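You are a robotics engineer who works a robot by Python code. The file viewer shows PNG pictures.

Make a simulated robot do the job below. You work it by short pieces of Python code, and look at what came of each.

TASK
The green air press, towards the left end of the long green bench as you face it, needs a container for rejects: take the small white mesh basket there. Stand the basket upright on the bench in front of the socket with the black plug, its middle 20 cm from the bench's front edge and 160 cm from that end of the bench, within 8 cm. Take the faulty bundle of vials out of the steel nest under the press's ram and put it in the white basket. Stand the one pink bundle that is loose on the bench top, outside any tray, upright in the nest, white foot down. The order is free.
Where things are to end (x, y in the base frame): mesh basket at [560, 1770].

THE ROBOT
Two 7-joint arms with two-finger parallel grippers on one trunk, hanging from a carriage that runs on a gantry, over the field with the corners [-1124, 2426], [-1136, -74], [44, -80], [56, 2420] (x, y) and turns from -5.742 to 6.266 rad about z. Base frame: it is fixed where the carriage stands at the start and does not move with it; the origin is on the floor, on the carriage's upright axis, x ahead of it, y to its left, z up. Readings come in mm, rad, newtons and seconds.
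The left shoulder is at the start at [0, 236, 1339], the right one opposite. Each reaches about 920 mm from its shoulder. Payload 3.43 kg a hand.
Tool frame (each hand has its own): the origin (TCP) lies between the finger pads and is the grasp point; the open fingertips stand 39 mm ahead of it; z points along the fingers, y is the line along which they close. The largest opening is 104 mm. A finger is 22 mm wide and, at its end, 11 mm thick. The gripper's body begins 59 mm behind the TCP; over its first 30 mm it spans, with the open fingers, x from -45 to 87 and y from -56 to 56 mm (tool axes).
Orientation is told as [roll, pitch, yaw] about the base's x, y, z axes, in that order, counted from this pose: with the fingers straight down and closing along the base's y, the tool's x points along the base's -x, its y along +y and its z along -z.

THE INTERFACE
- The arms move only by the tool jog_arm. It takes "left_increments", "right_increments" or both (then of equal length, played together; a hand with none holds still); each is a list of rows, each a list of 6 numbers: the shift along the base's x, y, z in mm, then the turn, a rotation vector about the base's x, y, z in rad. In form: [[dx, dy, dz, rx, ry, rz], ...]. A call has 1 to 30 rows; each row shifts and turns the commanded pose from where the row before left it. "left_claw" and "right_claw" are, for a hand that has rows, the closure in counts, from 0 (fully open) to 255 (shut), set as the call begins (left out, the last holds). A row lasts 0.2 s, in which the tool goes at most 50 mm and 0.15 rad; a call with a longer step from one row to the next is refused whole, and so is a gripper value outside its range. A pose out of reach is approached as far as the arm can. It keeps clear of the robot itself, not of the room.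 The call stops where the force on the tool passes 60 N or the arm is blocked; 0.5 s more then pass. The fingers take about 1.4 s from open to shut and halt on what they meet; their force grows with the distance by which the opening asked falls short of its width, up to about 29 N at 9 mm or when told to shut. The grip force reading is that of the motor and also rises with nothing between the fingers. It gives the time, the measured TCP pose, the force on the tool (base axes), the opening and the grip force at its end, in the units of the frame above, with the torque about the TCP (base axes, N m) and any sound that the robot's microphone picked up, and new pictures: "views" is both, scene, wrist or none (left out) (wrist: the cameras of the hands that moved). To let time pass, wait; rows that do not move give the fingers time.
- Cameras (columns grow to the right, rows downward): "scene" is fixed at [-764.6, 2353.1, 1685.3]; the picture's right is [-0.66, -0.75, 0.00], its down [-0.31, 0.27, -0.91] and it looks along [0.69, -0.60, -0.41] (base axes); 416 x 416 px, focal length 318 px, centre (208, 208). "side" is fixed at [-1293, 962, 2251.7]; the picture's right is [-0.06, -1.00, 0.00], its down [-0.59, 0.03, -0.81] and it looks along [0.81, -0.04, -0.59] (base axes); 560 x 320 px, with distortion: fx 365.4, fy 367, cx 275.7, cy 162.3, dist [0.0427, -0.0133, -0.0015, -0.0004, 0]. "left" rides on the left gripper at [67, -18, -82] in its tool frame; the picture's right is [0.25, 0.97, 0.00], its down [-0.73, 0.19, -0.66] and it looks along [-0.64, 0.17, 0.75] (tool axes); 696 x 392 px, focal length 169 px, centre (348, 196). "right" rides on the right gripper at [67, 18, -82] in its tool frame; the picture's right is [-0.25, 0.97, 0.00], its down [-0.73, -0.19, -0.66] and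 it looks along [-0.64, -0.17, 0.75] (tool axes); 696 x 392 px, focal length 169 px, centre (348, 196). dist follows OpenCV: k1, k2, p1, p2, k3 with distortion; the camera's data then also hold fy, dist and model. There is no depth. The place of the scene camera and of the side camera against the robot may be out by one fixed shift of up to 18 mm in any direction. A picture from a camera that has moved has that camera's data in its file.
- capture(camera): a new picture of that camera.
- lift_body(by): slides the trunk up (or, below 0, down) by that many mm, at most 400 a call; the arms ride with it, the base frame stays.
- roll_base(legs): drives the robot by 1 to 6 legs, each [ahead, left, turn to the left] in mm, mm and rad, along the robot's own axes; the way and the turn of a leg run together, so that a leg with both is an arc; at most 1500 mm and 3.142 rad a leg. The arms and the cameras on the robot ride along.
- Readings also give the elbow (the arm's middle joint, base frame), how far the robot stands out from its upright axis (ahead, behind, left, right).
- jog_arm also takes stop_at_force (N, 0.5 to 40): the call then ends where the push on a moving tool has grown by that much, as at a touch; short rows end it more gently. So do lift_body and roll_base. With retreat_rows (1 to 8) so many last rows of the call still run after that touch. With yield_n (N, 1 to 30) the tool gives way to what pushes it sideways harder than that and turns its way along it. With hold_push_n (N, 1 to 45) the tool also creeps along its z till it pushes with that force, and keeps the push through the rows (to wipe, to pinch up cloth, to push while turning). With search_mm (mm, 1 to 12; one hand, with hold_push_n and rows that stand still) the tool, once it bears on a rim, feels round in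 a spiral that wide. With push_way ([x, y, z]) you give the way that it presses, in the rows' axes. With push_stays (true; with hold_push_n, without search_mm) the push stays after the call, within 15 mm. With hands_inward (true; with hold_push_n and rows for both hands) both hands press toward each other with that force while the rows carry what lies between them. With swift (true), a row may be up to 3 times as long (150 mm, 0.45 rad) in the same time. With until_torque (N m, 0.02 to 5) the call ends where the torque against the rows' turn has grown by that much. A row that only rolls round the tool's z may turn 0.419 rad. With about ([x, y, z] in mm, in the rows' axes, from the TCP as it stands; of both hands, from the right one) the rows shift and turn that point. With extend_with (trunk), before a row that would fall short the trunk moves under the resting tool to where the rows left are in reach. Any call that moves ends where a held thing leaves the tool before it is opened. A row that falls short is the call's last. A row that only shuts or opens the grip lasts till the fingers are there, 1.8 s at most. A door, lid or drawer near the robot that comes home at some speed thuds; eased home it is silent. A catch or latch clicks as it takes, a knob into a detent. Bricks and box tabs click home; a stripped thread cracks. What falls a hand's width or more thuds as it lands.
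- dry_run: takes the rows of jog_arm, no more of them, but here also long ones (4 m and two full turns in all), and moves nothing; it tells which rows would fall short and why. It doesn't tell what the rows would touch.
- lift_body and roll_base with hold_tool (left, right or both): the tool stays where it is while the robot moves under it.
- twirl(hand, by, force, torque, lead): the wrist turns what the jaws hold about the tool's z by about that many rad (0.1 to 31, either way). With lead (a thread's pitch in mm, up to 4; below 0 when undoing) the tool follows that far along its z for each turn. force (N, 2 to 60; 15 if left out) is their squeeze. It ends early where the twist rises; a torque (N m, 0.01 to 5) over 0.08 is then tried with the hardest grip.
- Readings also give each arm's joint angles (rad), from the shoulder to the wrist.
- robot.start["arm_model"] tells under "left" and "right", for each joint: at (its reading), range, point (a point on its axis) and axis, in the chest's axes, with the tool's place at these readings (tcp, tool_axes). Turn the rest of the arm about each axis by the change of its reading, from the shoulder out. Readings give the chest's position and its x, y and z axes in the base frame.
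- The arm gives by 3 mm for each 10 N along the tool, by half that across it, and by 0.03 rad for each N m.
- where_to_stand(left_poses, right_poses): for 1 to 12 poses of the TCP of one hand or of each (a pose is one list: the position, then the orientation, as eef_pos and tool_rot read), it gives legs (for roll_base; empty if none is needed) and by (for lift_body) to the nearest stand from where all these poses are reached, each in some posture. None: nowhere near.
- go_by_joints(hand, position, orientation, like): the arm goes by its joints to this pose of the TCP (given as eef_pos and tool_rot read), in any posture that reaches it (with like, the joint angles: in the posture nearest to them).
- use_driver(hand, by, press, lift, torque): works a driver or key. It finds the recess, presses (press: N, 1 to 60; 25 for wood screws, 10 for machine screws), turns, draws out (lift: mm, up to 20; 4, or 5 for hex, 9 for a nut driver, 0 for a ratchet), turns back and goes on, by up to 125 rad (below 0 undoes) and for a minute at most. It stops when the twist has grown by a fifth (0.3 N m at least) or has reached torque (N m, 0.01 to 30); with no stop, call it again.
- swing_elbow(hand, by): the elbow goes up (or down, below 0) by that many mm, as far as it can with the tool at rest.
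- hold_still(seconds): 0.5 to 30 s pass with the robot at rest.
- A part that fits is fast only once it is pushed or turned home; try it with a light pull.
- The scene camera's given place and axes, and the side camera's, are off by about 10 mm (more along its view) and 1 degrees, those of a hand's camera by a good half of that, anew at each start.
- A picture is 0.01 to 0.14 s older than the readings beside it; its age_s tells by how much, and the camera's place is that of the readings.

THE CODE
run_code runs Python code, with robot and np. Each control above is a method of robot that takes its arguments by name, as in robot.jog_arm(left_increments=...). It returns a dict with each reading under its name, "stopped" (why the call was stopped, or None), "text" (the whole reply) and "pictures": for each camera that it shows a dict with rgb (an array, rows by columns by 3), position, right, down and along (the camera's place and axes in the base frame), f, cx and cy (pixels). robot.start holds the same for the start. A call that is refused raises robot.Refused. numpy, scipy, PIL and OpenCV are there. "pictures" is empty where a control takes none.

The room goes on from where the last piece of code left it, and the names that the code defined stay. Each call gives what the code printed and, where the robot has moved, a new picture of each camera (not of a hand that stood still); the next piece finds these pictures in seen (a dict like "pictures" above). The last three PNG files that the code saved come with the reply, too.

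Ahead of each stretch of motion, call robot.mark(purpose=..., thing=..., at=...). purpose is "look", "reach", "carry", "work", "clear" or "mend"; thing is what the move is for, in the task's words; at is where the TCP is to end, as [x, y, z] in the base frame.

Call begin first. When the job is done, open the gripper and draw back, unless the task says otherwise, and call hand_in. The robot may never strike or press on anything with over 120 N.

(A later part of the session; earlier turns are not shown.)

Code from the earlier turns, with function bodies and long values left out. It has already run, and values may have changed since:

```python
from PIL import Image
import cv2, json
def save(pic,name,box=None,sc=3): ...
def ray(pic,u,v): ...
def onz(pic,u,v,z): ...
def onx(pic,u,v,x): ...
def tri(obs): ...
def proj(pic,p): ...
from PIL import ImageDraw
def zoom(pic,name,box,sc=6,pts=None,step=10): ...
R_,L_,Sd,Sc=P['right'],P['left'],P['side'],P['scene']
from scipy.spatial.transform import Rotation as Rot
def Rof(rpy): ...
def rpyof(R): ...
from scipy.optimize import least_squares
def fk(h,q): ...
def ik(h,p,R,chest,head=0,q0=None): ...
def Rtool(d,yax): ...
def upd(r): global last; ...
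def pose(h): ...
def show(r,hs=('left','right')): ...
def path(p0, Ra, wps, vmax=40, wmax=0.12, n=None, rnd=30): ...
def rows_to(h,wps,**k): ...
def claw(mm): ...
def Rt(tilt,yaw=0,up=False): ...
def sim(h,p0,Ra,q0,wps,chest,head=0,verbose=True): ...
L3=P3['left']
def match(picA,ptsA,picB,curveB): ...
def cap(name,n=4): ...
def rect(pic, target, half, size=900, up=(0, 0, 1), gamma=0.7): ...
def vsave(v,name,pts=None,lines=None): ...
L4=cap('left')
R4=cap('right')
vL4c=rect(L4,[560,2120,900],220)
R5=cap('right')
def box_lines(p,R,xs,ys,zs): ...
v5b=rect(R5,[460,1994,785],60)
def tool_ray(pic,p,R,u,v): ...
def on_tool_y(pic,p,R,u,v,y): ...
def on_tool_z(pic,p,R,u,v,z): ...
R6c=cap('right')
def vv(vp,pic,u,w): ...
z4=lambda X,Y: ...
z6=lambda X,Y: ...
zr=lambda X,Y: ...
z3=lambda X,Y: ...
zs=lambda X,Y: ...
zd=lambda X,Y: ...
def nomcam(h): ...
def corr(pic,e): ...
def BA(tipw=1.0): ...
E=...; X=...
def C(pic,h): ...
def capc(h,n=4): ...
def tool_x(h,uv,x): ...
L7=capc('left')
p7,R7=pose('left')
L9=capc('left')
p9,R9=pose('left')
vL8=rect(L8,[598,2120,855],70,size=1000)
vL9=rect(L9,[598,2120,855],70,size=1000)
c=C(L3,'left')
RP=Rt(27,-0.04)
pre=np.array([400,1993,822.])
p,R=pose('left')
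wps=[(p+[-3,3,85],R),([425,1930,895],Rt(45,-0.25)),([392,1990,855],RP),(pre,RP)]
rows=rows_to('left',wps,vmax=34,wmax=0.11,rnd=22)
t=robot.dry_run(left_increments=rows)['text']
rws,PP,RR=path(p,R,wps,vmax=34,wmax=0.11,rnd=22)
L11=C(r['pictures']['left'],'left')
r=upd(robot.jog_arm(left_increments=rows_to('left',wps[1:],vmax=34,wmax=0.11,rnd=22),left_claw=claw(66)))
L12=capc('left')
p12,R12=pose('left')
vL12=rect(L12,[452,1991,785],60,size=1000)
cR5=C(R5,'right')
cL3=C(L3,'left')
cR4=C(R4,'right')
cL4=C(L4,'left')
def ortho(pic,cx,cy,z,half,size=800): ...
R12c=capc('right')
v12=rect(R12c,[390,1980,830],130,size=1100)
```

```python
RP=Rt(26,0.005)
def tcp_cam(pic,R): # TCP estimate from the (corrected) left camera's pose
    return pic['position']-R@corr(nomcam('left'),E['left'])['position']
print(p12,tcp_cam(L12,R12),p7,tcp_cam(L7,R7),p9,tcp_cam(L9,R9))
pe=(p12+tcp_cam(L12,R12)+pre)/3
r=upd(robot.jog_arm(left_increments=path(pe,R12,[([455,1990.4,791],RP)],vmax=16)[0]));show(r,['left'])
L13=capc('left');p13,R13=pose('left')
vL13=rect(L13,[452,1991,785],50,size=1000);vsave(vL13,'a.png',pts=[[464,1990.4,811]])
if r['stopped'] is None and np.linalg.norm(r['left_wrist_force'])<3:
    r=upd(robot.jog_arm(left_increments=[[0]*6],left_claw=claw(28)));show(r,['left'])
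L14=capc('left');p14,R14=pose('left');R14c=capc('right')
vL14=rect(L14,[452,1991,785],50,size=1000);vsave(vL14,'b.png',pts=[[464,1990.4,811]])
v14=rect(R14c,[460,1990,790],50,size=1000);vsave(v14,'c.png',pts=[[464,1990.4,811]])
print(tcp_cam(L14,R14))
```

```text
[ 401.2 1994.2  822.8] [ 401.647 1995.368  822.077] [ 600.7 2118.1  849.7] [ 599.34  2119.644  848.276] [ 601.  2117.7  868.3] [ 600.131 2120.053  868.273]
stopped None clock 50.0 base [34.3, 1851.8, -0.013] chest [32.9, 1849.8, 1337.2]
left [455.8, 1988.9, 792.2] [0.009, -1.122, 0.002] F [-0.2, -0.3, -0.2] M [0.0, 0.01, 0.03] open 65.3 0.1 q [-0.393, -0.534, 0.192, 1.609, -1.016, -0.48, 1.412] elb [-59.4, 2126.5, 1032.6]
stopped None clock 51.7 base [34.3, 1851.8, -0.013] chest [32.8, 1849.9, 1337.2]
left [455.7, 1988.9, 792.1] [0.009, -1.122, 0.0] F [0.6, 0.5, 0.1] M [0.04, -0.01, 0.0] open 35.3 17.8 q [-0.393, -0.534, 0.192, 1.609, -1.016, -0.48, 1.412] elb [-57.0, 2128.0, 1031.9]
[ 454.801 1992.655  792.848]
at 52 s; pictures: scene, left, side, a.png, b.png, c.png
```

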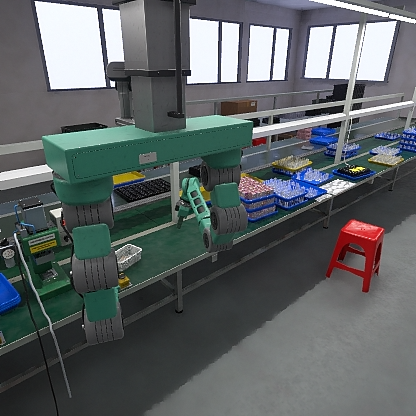

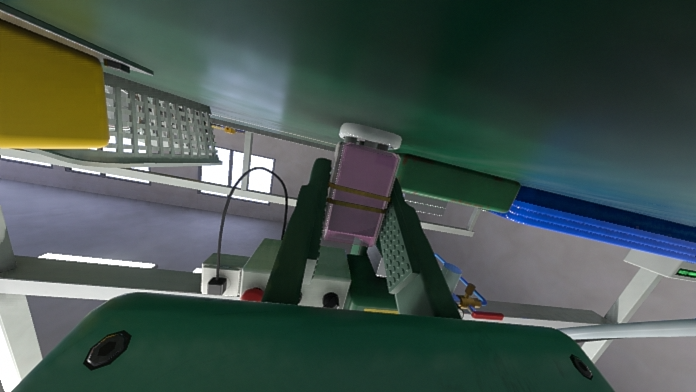

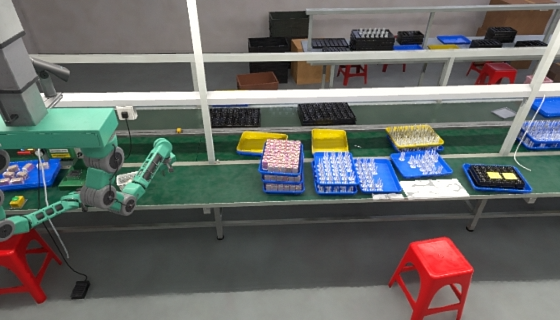

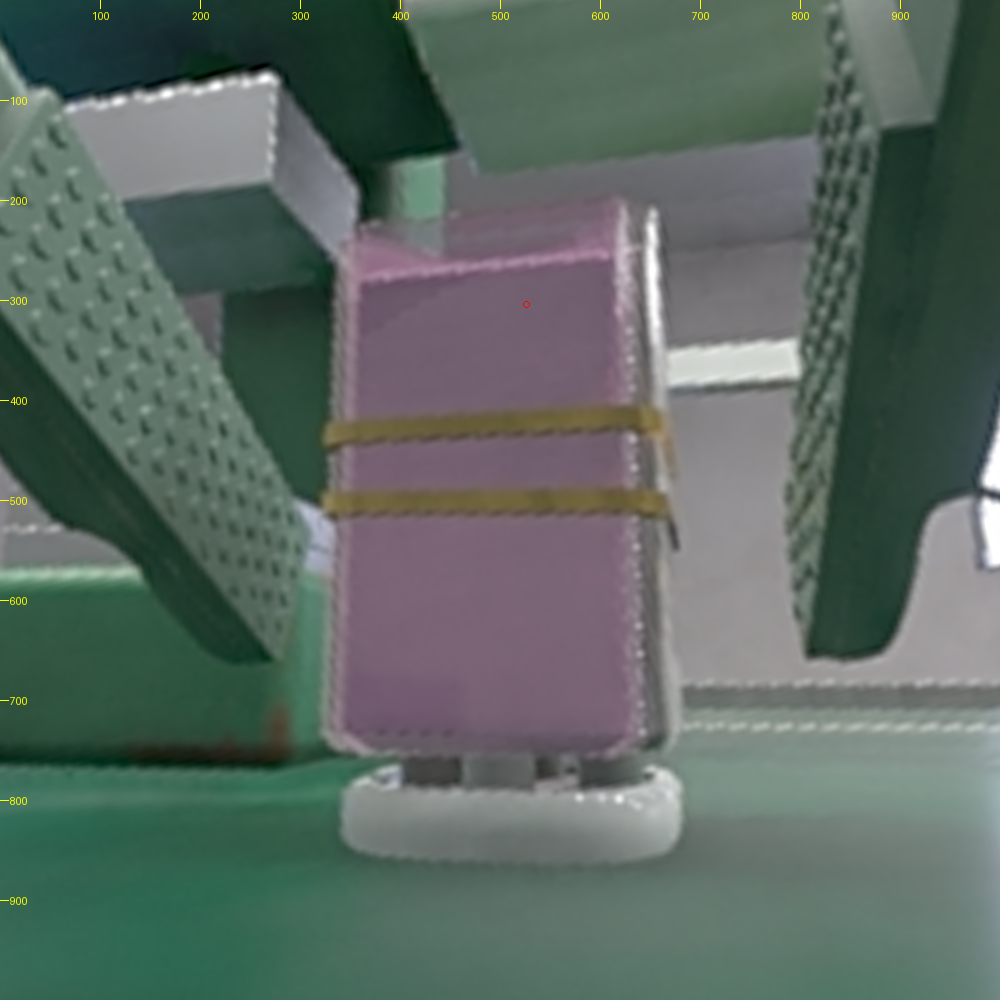

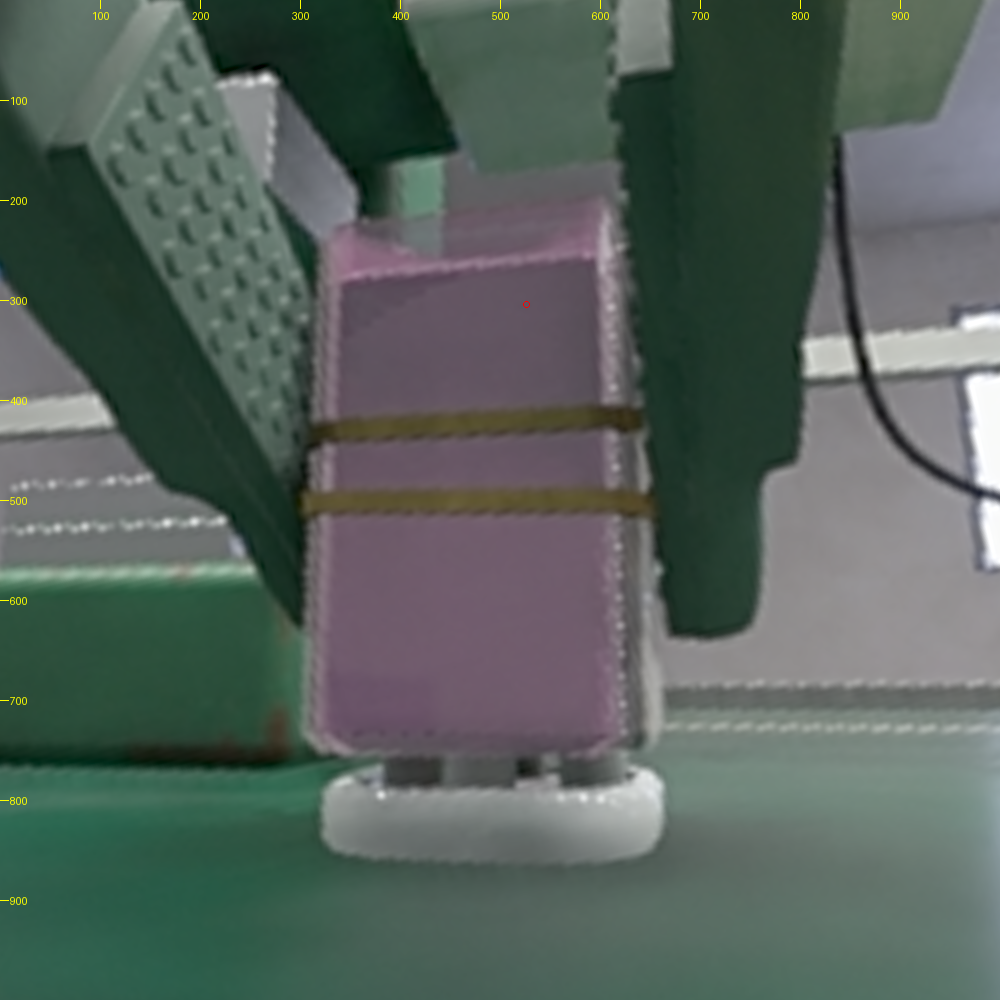

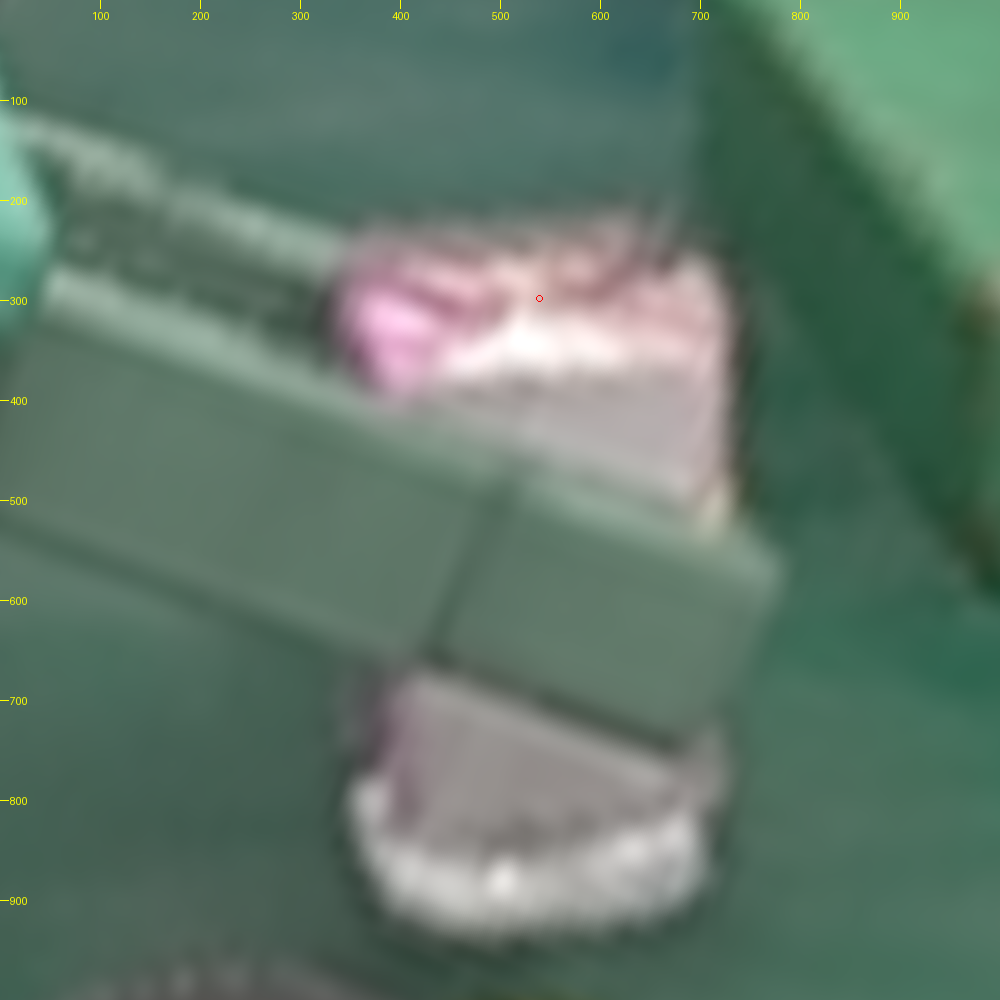

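```python
pe=np.array([455.1,1991.5,792.])
RN2=Rot.from_euler('z',-0.008).as_matrix()@R14
robot.mark(purpose='carry',thing='loose pink bundle',at=[601,2120,850])
rows=path(pe,R14,[([457,1998,858],R14),([485,2119.8,869.5],RN2),([601,2119.8,869.5],RN2)],vmax=22,rnd=24)[0]
t=robot.dry_run(left_increments=rows)['text'];print(len(rows),t)
if t.startswith('every'):
    r=upd(robot.jog_arm(left_increments=rows));show(r,['left'])
L15=capc('left');p15,R15=pose('left');R15c=capc('right');print(tcp_cam(L15,R15))
vL15=rect(L15,[598,2120,830],45,size=1000);vsave(vL15,'a.png',pts=[X[k] for k in ('ntFR','ntFL','nmFR','nmFL','ntBR')])
vL9b=rect(L9,[598,2120,830],45,size=1000);vsave(vL9b,'b.png',pts=[X[k] for k in ('ntFR','ntFL','nmFR','nmFL','ntBR')])
v15=rect(R15c,[609,2110,840],60,size=1000);vsave(v15,'c.png',pts=[X[k] for k in ('ntFR','ntFL','ntBR')]+[[609.5+a,2102.5,z] for a in (-15,15) for z in (838,885)])
```

```text
16 every row is in reach
stopped None clock 55.6 base [34.3, 1851.8, -0.013] chest [32.8, 1849.9, 1337.2]
left [600.1, 2116.0, 868.6] [0.005, -1.12, -0.006] F [-0.2, -0.3, -1.4] M [-0.02, 0.02, -0.03] open 35.3 16.8 q [0.098, -0.367, 0.503, 1.349, 0.314, -0.433, -0.12] elb [34.8, 2084.2, 1031.0]
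[ 600.233 2118.327  869.718]
at 56 s; pictures: scene, left, side, a.png, b.png, c.png
```

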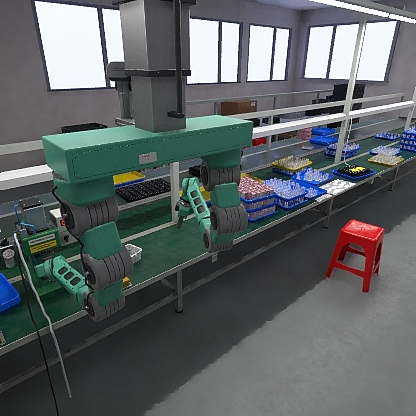

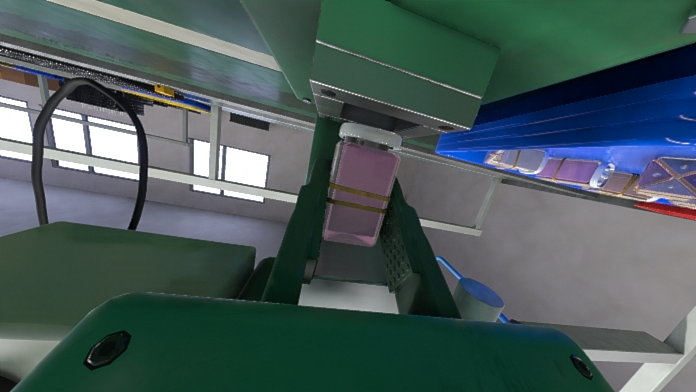

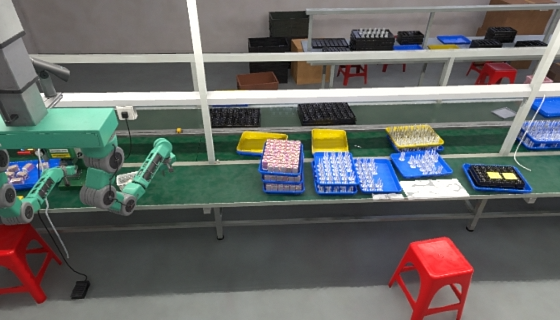

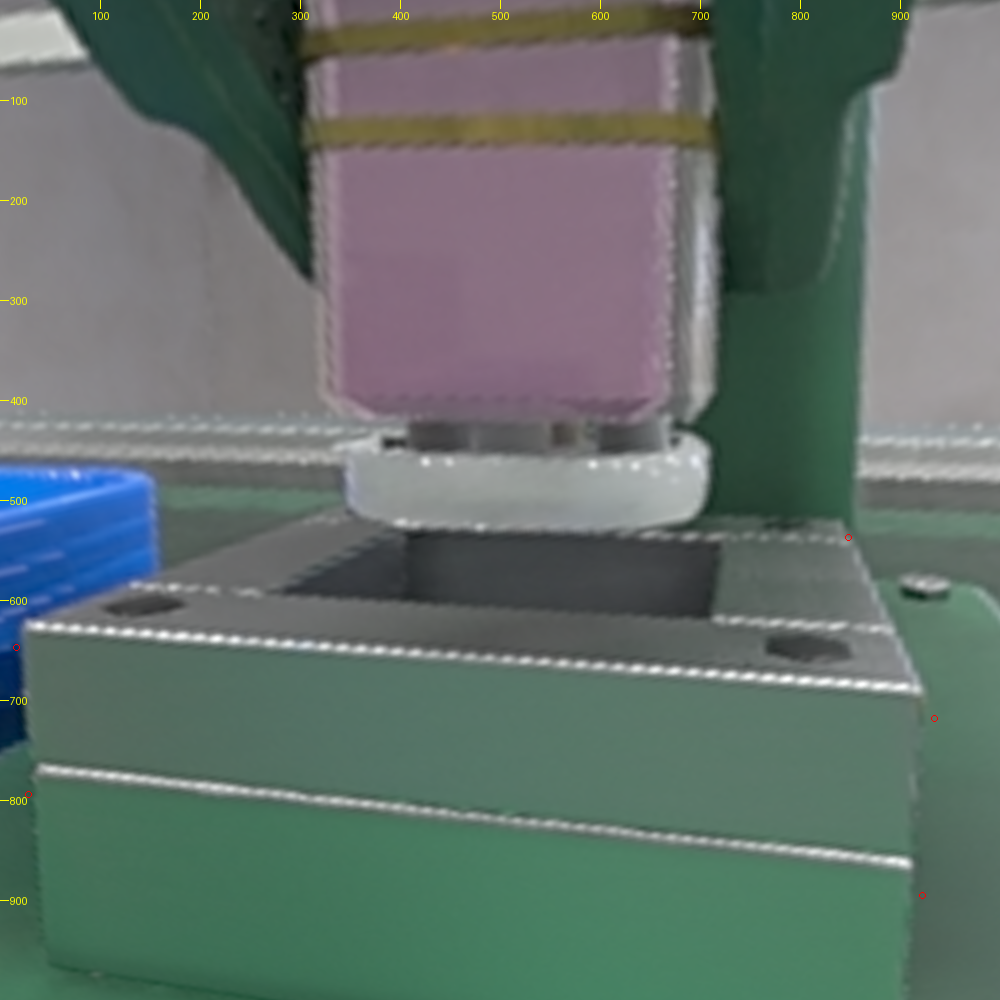

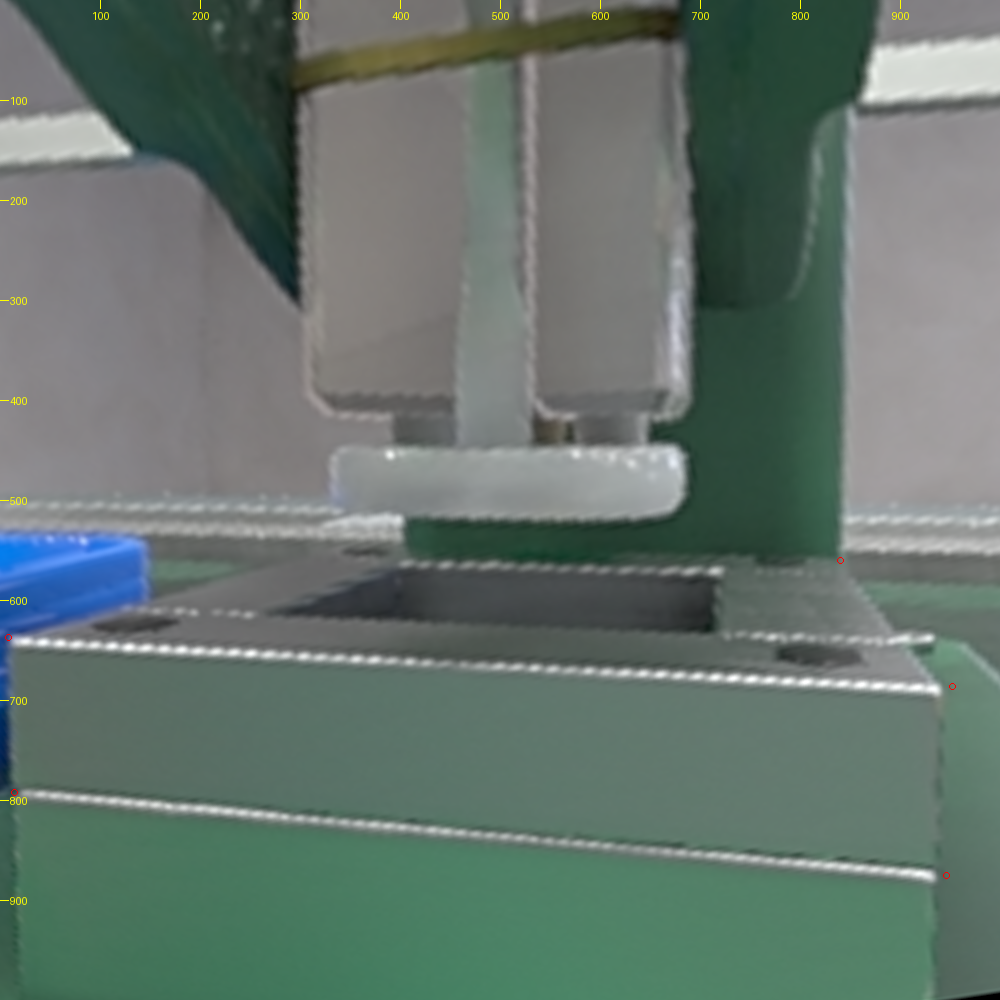

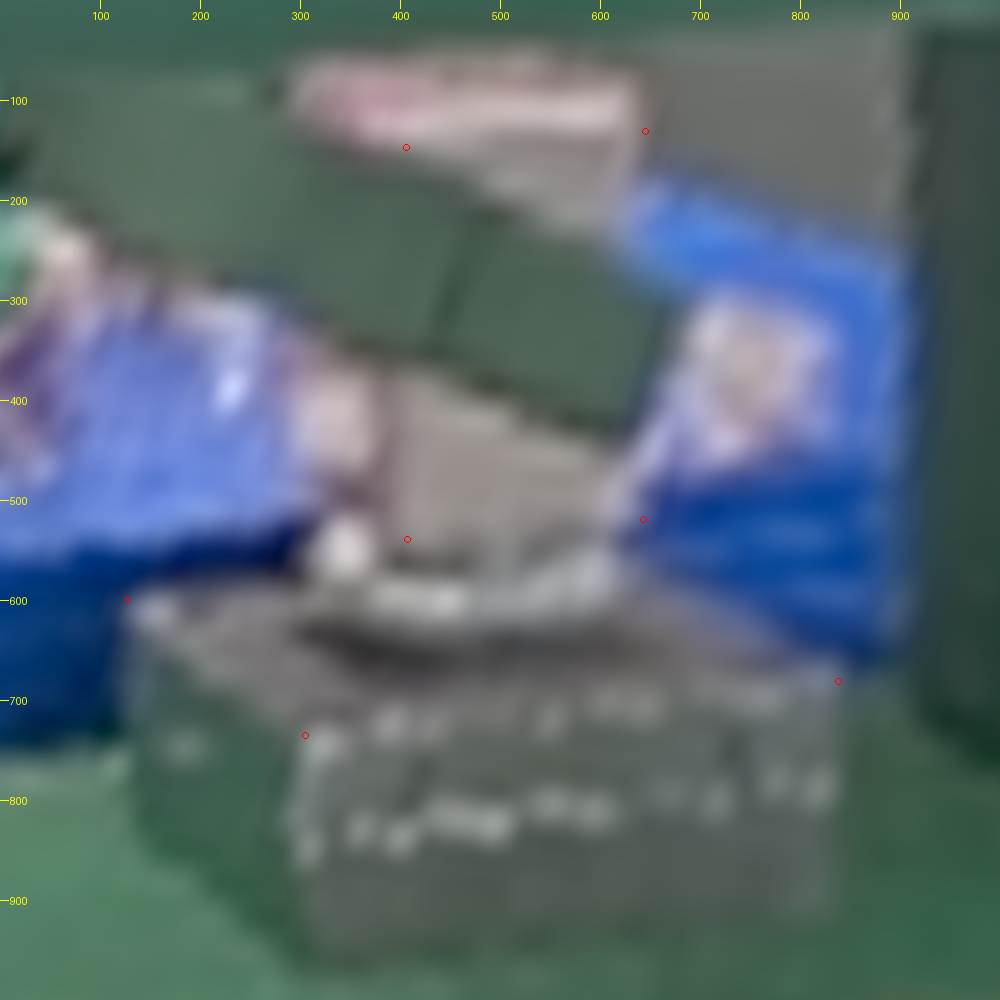

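```python
def fitcam(vp,obs):
    def f(t):
        q=dict(vp);q['position']=vp['position']+t;return np.concatenate([proj(q,X[k])-uv for k,uv in obs.items()])
    s=least_squares(f,np.zeros(3));q=dict(vp);q['position']=vp['position']+s.x;print('shift',s.x,s.fun.round(1));return q
A=fitcam(vL15,{'ntFL':(24,624),'ntFR':(922,690),'nmFL':(36,768),'nmFR':(912,864)})
B=fitcam(vL9b,{'ntFL':(11,639),'ntFR':(941,689),'nmFL':(15,792),'nmFR':(936,877)})
print('pocket A',[onz(A,*a,820.15).round(1) for a in [(272,594),(714,620),(405,528),(722,539)]])
def foot(vp,ul,ur,w,hw,rad=9):
    th=np.linspace(0,2*np.pi,200);sh=np.c_[np.sign(np.cos(th))*(hw-rad)+rad*np.cos(th),np.sign(np.sin(th))*(hw-rad)+rad*np.sin(th)]
    z=onx(vp,500,w,600)[2]
    def f(c):
        u=[proj(vp,[c[0]+a,c[1]+b,z])[0] for a,b in sh];return [min(u)-ul,max(u)-ur]
    return least_squares(f,[609,2120]).x.round(1)
for hw in (16,16.5,17): print(hw,'pink',foot(A,346,711,480,hw),'faulty',foot(B,331,686,480,hw))
for nm,vp,a in [('pink',v15,[(383,520),(612,500)]),('faulty in nest',rect(C(R6c,'right'),[609,2110,840],60,size=1000),[])]:
    vsave(vp,'a.png',pts=[X[k] for k in ('ntFR','ntFL','ntBR')]+[[609.5+a,2102.5,z] for a in (-15,15) for z in (825,865)])
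```

```text
shift [-1.672 -0.54  -1.364] [ 0.4  1.   0.7 -0.6 -0.6  1.3 -0.5 -1.3]
shift [-0.765 -0.466  0.332] [-1.2  1.1  0.6 -0.1  0.9  1.4 -0.3 -2. ]
pocket A [array([ 590.8, 2139.3,  820.2]), array([ 590.7, 2100.1,  820.2]), array([ 628.1, 2139.3,  820.2]), array([ 629.4, 2100.6,  820.2])]
16 pink [ 603.  2117.4] faulty [ 605.9 2119.7]
16.5 pink [ 606.4 2118. ] faulty [ 609.2 2120.3]
17 pink [ 609.7 2118.7] faulty [ 612.5 2121. ]
at 56 s; pictures: a.png
```

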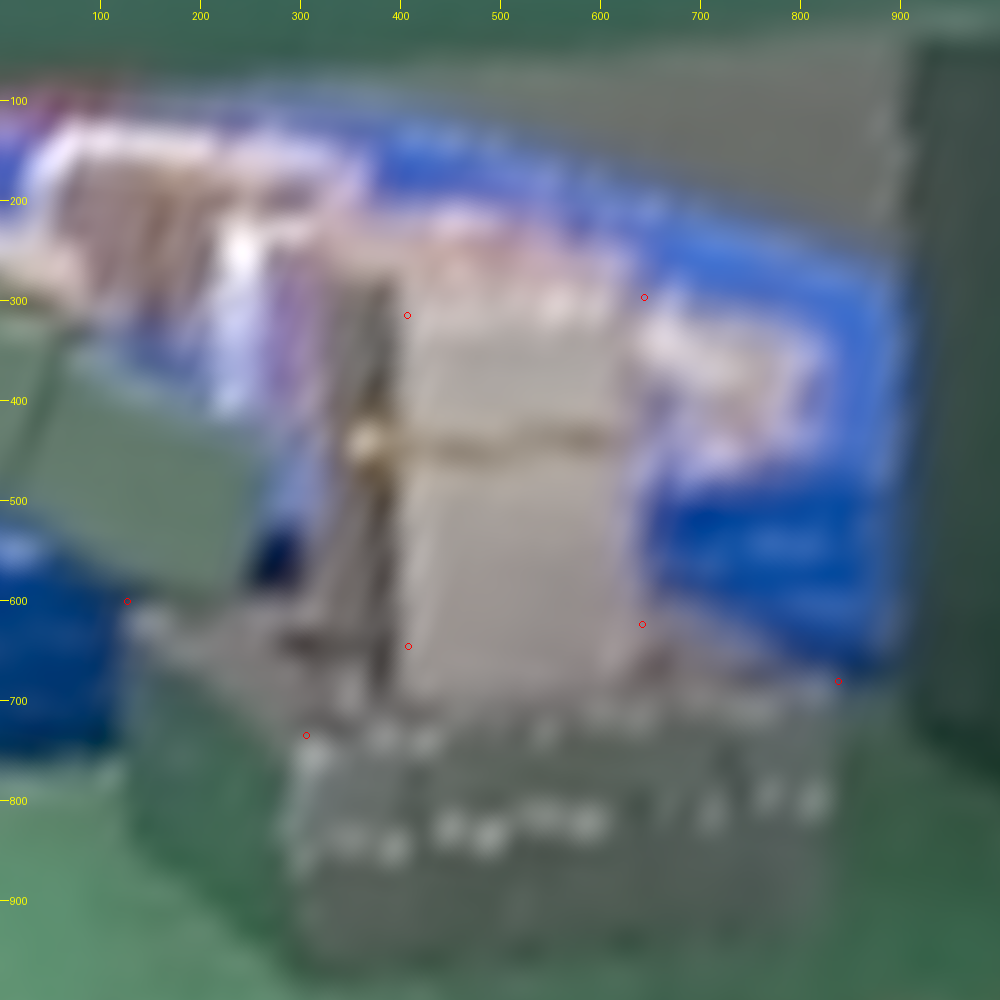

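```python
r=upd(robot.jog_arm(left_increments=[[2.4,1.9,-1.5,0,0,0]]+[[0,0,-3.5,0,0,0]]*4+[[0,0,-2,0,0,0]]*4,stop_at_force=4));show(r,['left'])
L16=capc('left');p16,R16=pose('left');print(tcp_cam(L16,R16))
vL16=rect(L16,[598,2120,845],60,size=1000);vsave(vL16,'a.png',pts=[X[k] for k in ('ntFR','ntFL','nmFR','nmFL')]+[[592.5,2120+a,871.4] for a in (-14,14)])
```

```text
stopped stopped in row 8 (left hand): the force on the tool changed by as much as was asked; the commanded pose now lies on the row's line, as far along as the tool got clock 57.8 base [34.3, 1851.8, -0.013] chest [32.8, 1849.9, 1337.1]
left [602.8, 2119.7, 853.5] [0.007, -1.119, -0.007] F [0.2, 0.0, -0.4] M [-0.02, 0.01, 0.02] open 35.3 17.0 q [0.105, -0.332, 0.475, 1.306, 0.344, -0.391, -0.175] elb [41.9, 2087.3, 1029.7]
[ 603.441 2120.861  854.051]
at 58 s; pictures: scene, left, side, a.png
```

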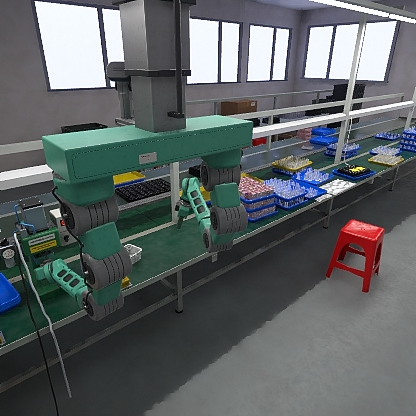

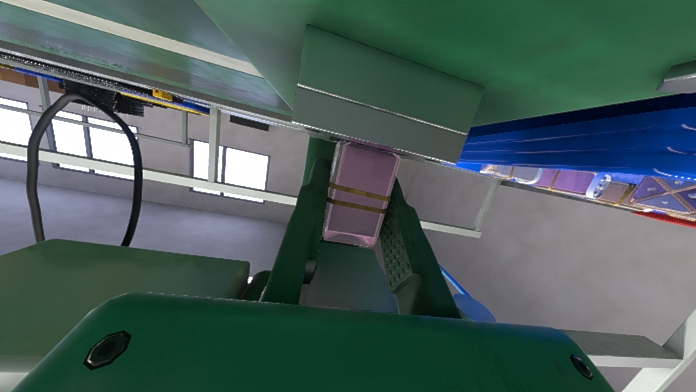

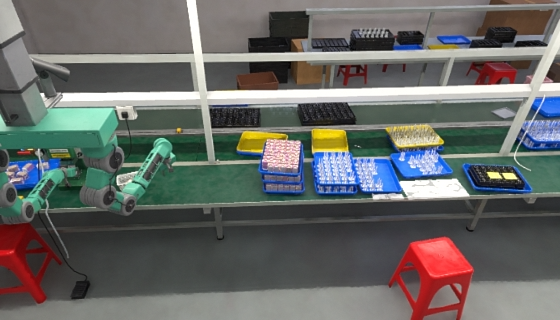

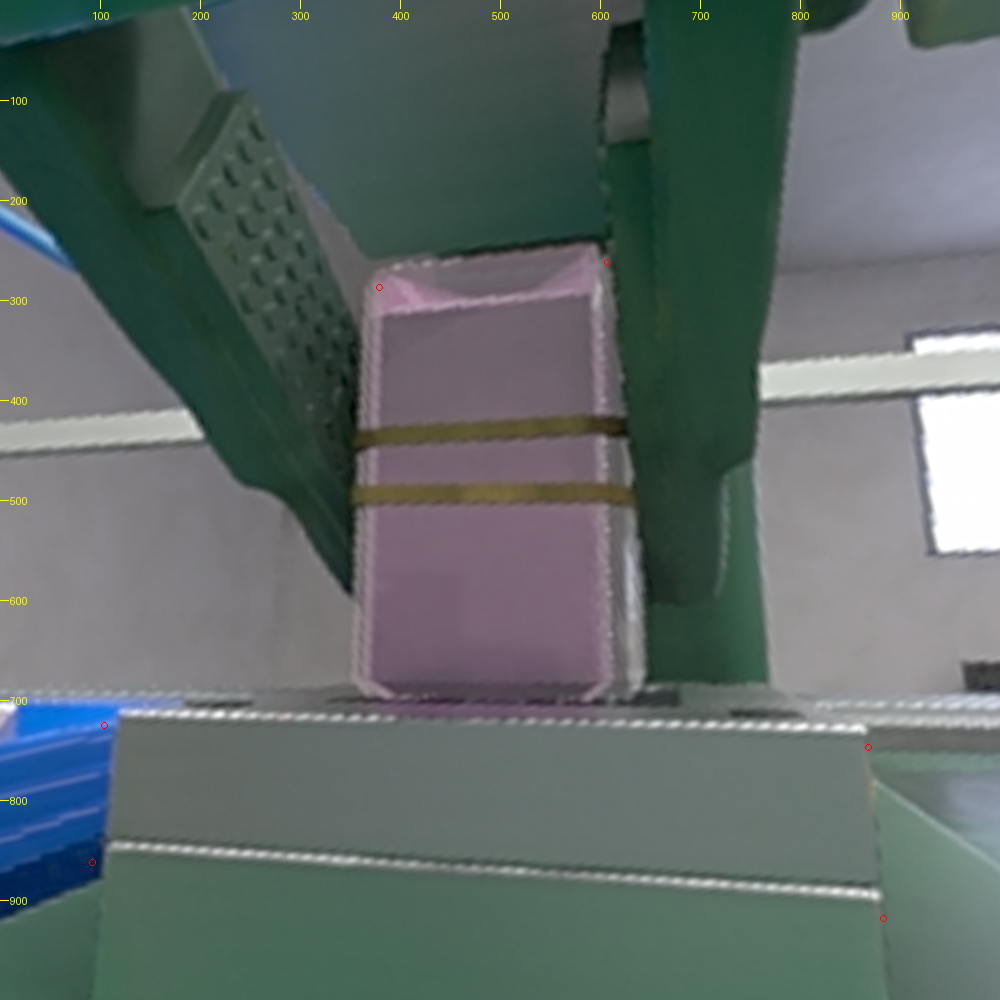

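```python
Cc=fitcam(vL16,{'ntFL':(118,711),'ntFR':(868,729),'nmFL':(107,845),'nmFR':(881,895)})
D=fitcam(vL8,{'ntFL':(132,756),'ntFR':(831,742),'nmFL':(112,886),'nmFR':(861,909)})
print('cam move',Cc['position']-A['position'],' faulty lift',B['position']-D['position'])
print('pink hover: foot bottom',onx(A,530,530,593),'vial bottom',onx(A,500,421,589.5))
print('faulty hover: foot bottom',onx(B,510,520,596),'vial bottom',onx(B,400,417,596))
print('pink top now',onx(Cc,378,267,592),onx(Cc,597,241,592),' faulty top',onx(D,386,402,596))
print('pocket now',[onx(Cc,u,700,590.7).round(1) for u in (330,677)])
R16c=capc('right');v16=rect(R16c,[609,2110,840],60,size=1000);vsave(v16,'a.png',pts=[X[k] for k in ('ntFR','ntFL','ntBR')]+[[609.5+a,2102.5,z] for a in (-15,15) for z in (825,865)])
vsave(rect(L16,[592,2120,822],28,size=1000),'b.png')
```

```text
shift [-1.246  0.317 -1.241] [ 0.1  0.1 -0.5  0.  -0.1 -0.5  0.5  0.3]
shift [-0.402 -0.174 -0.236] [ 2.2 -2.8  1.1  2.4 -2.1  0.  -0.9 -0.2]
cam move [  3.624   3.341 -15.47 ]  faulty lift [ 0.639  0.225 20.466]
pink hover: foot bottom [ 593.    2115.994  826.582] vial bottom [ 589.5   2117.82   836.179]
faulty hover: foot bottom [ 596.    2118.349  828.64 ] vial bottom [ 596.    2128.514  837.798]
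pink top now [ 592.    2134.972  873.324] [ 592.    2107.541  873.468]  faulty top [ 596.    2137.312  872.086]
pocket now [array([ 590.7, 2138.4,  820.6]), array([ 590.7, 2100.7,  821.1])]
at 58 s; pictures: a.png, b.png
```

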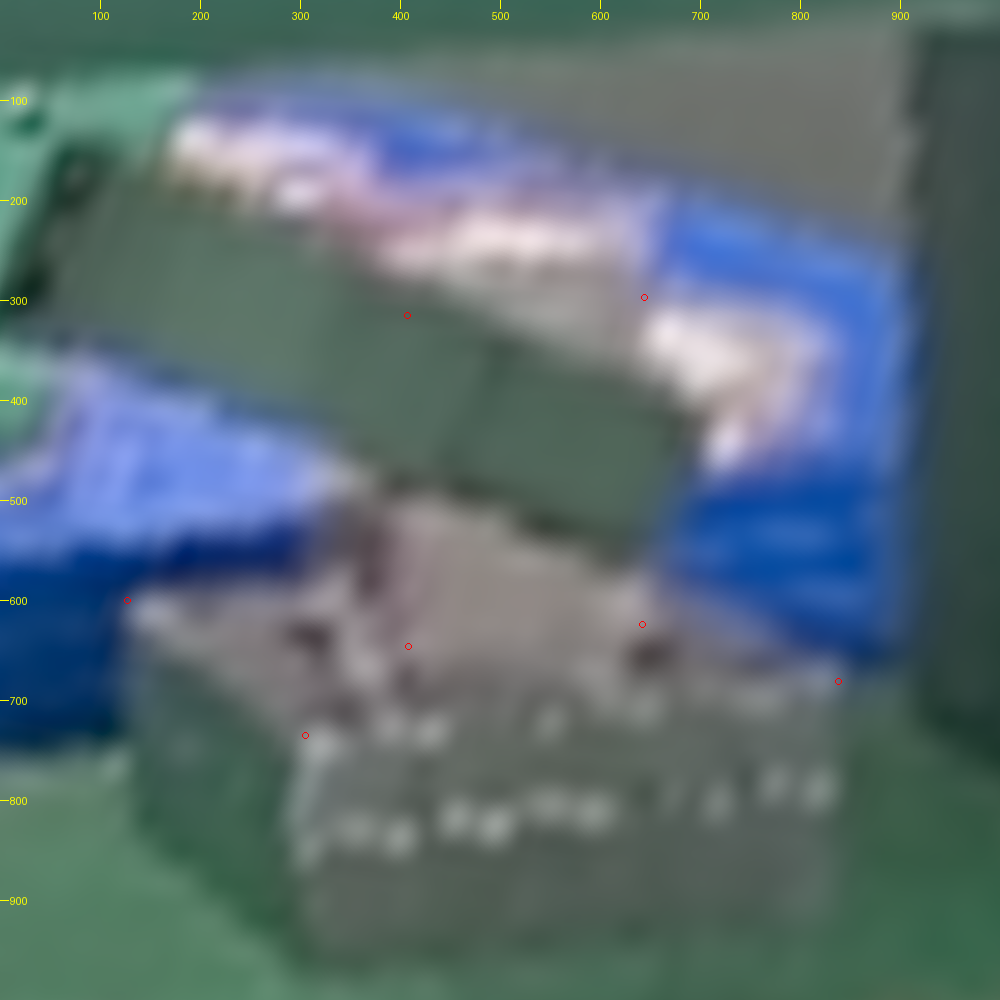

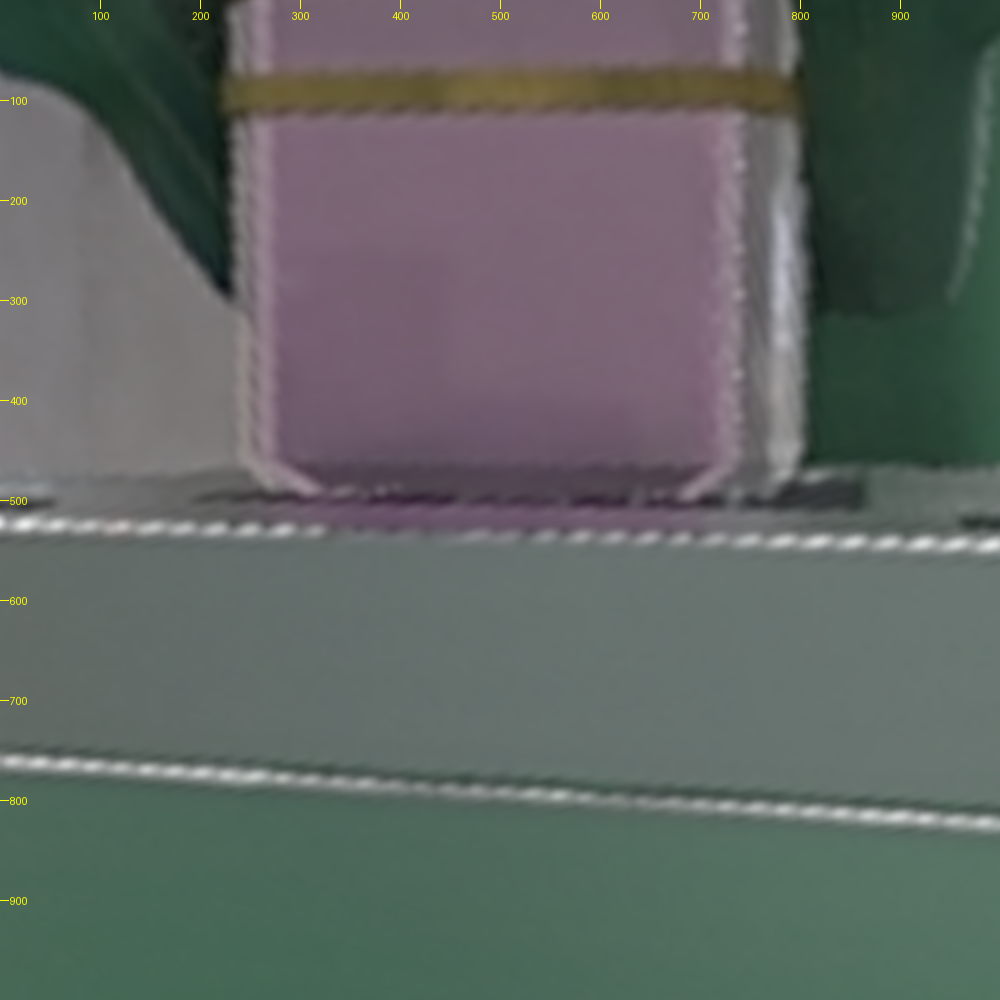

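```python
r=upd(robot.jog_arm(left_increments=[[-0.8,-1.1,0,0,0,0]]+[[0,0,-1.5,0,0,0]]*4,stop_at_force=5));show(r,['left'])
L17=capc('left');p17,R17=pose('left');print(tcp_cam(L17,R17))
vL17=rect(L17,[598,2120,845],60,size=1000);vsave(vL17,'a.png',pts=[X[k] for k in ('ntFR','ntFL','nmFR','nmFL')]+[[592.5,2120+a,871.4] for a in (-14,14)])
print(r['text'])
```

```text
stopped stopped in row 5 (left hand): the force on the tool changed by as much as was asked; the commanded pose now lies on the row's line, as far along as the tool got clock 59.5 base [34.3, 1851.8, -0.013] chest [32.8, 1849.9, 1337.1]
left [602.1, 2119.4, 849.8] [0.007, -1.119, -0.007] F [0.0, 0.4, 0.7] M [-0.02, -0.03, 0.0] open 35.3 17.0 q [0.103, -0.33, 0.469, 1.299, 0.344, -0.384, -0.18] elb [41.9, 2087.3, 1029.7]
[ 603.641 2120.564  849.848]
clock: 59.5
left_eef_pos: [602.1, 2119.4, 849.8]
left_tool_rot: [0.007, -1.119, -0.007]
left_wrist_force: [0.0, 0.4, 0.7]
left_moment: [-0.02, -0.03, 0.0]
left_opening: 35.3
left_grip_force: 17.0
left_joint angles: [0.103, -0.33, 0.469, 1.299, 0.344, -0.384, -0.18]
left_elbow: [41.9, 2087.3, 1029.7]
right_eef_pos: [440.4, 1496.6, 950.4]
right_tool_rot: [-0.133, -0.294, 0.832]
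right_wrist_force: [1.0, 0.1, -0.3]
right_moment: [-0.03, -0.01, 0.02]
right_opening: 35.7
right_grip_force: 0.1
right_joint angles: [0.374, -0.586, 0.99, 1.491, 2.684, 2.04, 1.304]
right_elbow: [37.9, 1613.8, 1068.8]
left joints allow a turn about the tool's z of: [2.793, -5.236]
trunk travel left (down, up): [-352.0, 288.0]
robot x, y, heading: [34.3, 1851.8, -0.013]
stands out: [596.0, 170.0, 333.0, 432.0]
chest position: [32.8, 1849.9, 1337.1]
chest axes: [[0.9999, -0.0153, 0.0001], [0.0153, 0.9999, 0.0], [-0.0001, 0.0, 1.0]]
stopped in row 5 (left hand): the force on the tool changed by as much as was asked; the commanded pose now lies on the row's line, as far along as the tool got
at 60 s; pictures: scene, left, side, a.png
```

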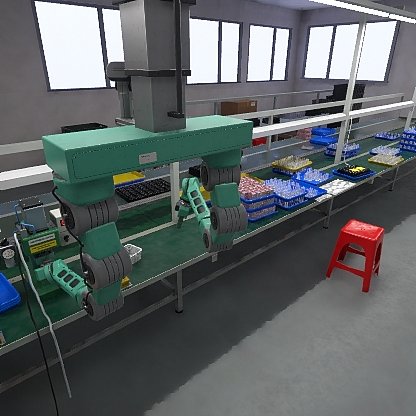

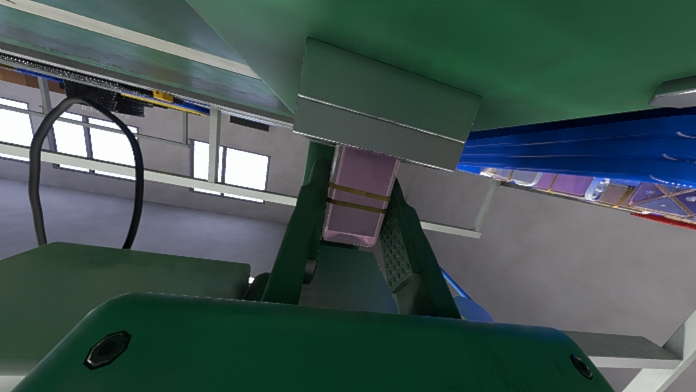

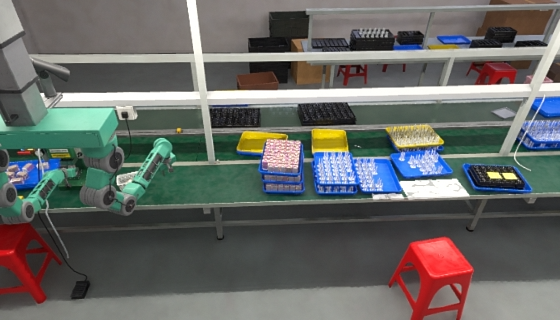

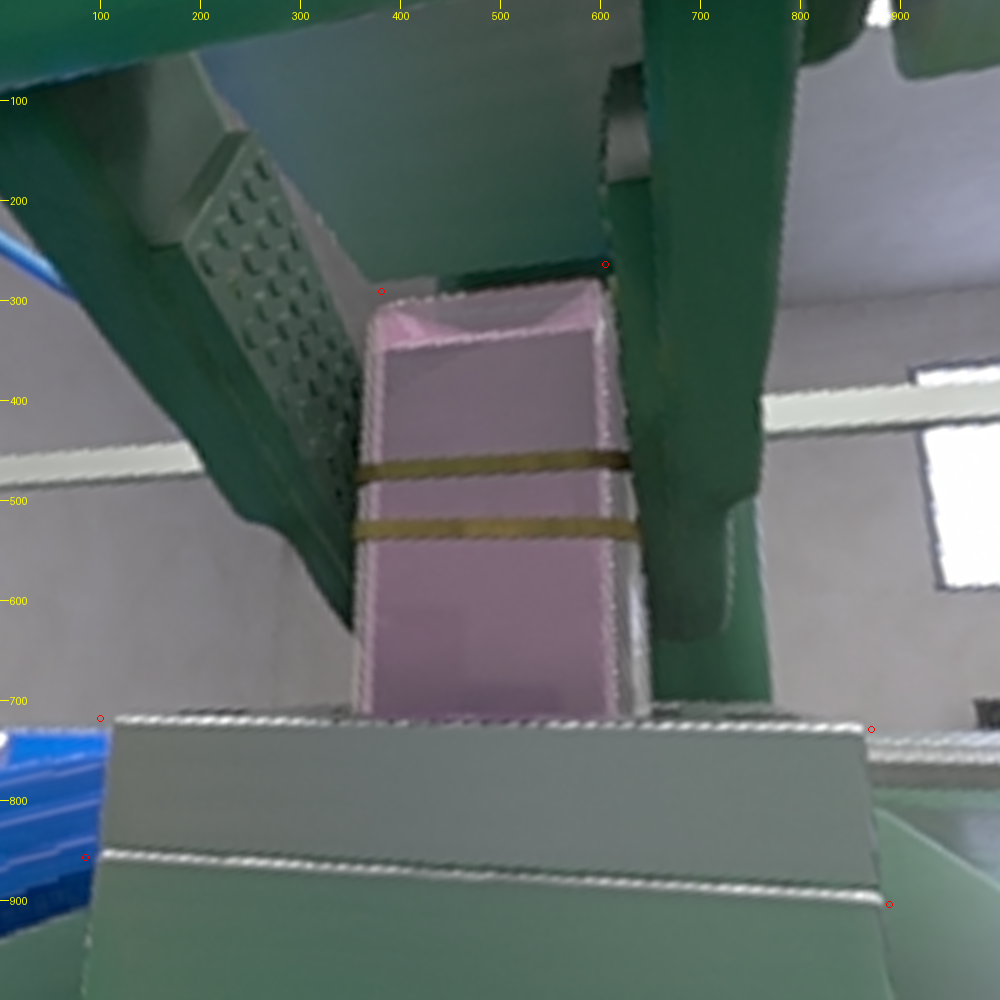

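```python
robot.mark(purpose='clear',thing='pink bundle in the nest',at=[420,2100,900])
r=upd(robot.jog_arm(left_increments=[[0]*6],left_claw=claw(64)));show(r,['left'])
p,R=pose('left')
r=upd(robot.jog_arm(left_increments=rows_to('left',[(p+[-70,0,10],R),([420,2100,900],R)],vmax=30,rnd=20)));show(r)
L18=capc('left');R18c=capc('right')
vL18=rect(L18,[598,2120,860],80,size=900);vsave(vL18,'a.png',pts=[X[k] for k in ('ntFR','ntFL')]+[[592.5,2120+a,871.4] for a in (-14,14)])
vsave(rect(R18c,[540,1850,790],200,size=1000),'b.png',pts=[[560,1770,812],[583,1854.5,812],[532,1680,812]])
sc=robot.capture(camera='scene')['pictures']['scene'];sd=robot.capture(camera='side')['pictures']['side']
Image.fromarray(np.vstack([Sd['rgb'],sd['rgb']]).astype(np.uint8)).resize((1260,1440),Image.LANCZOS).save('c.png')
```

```text
stopped None clock 60.5 base [34.3, 1851.8, -0.013] chest [32.8, 1849.9, 1337.2]
left [602.3, 2119.2, 850.1] [0.006, -1.118, -0.006] F [0.1, 0.6, -0.2] M [0.0, -0.05, 0.02] open 64.5 0.1 q [0.103, -0.333, 0.469, 1.304, 0.344, -0.384, -0.18] elb [43.0, 2085.3, 1028.8]
stopped None clock 62.8 base [34.3, 1851.8, -0.013] chest [32.1, 1851.9, 1335.1]
left [419.5, 2098.6, 900.1] [0.006, -1.118, -0.006] F [0.1, 0.3, -0.3] M [-0.02, 0.0, 0.01] open 64.5 0.1 q [0.079, -0.97, 0.487, 1.915, 0.281, -0.368, -0.117] elb [-139.8, 2077.5, 1083.9]
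right [440.4, 1496.5, 950.7] [-0.133, -0.293, 0.832] F [0.5, 0.1, 0.1] M [0.0, -0.01, 0.02] open 35.7 0.1 q [0.374, -0.607, 1.031, 1.47, 2.688, 2.037, 1.306] elb [36.6, 1610.2, 1071.4]
at 63 s; pictures: scene, left, side, a.png, b.png, c.png
```

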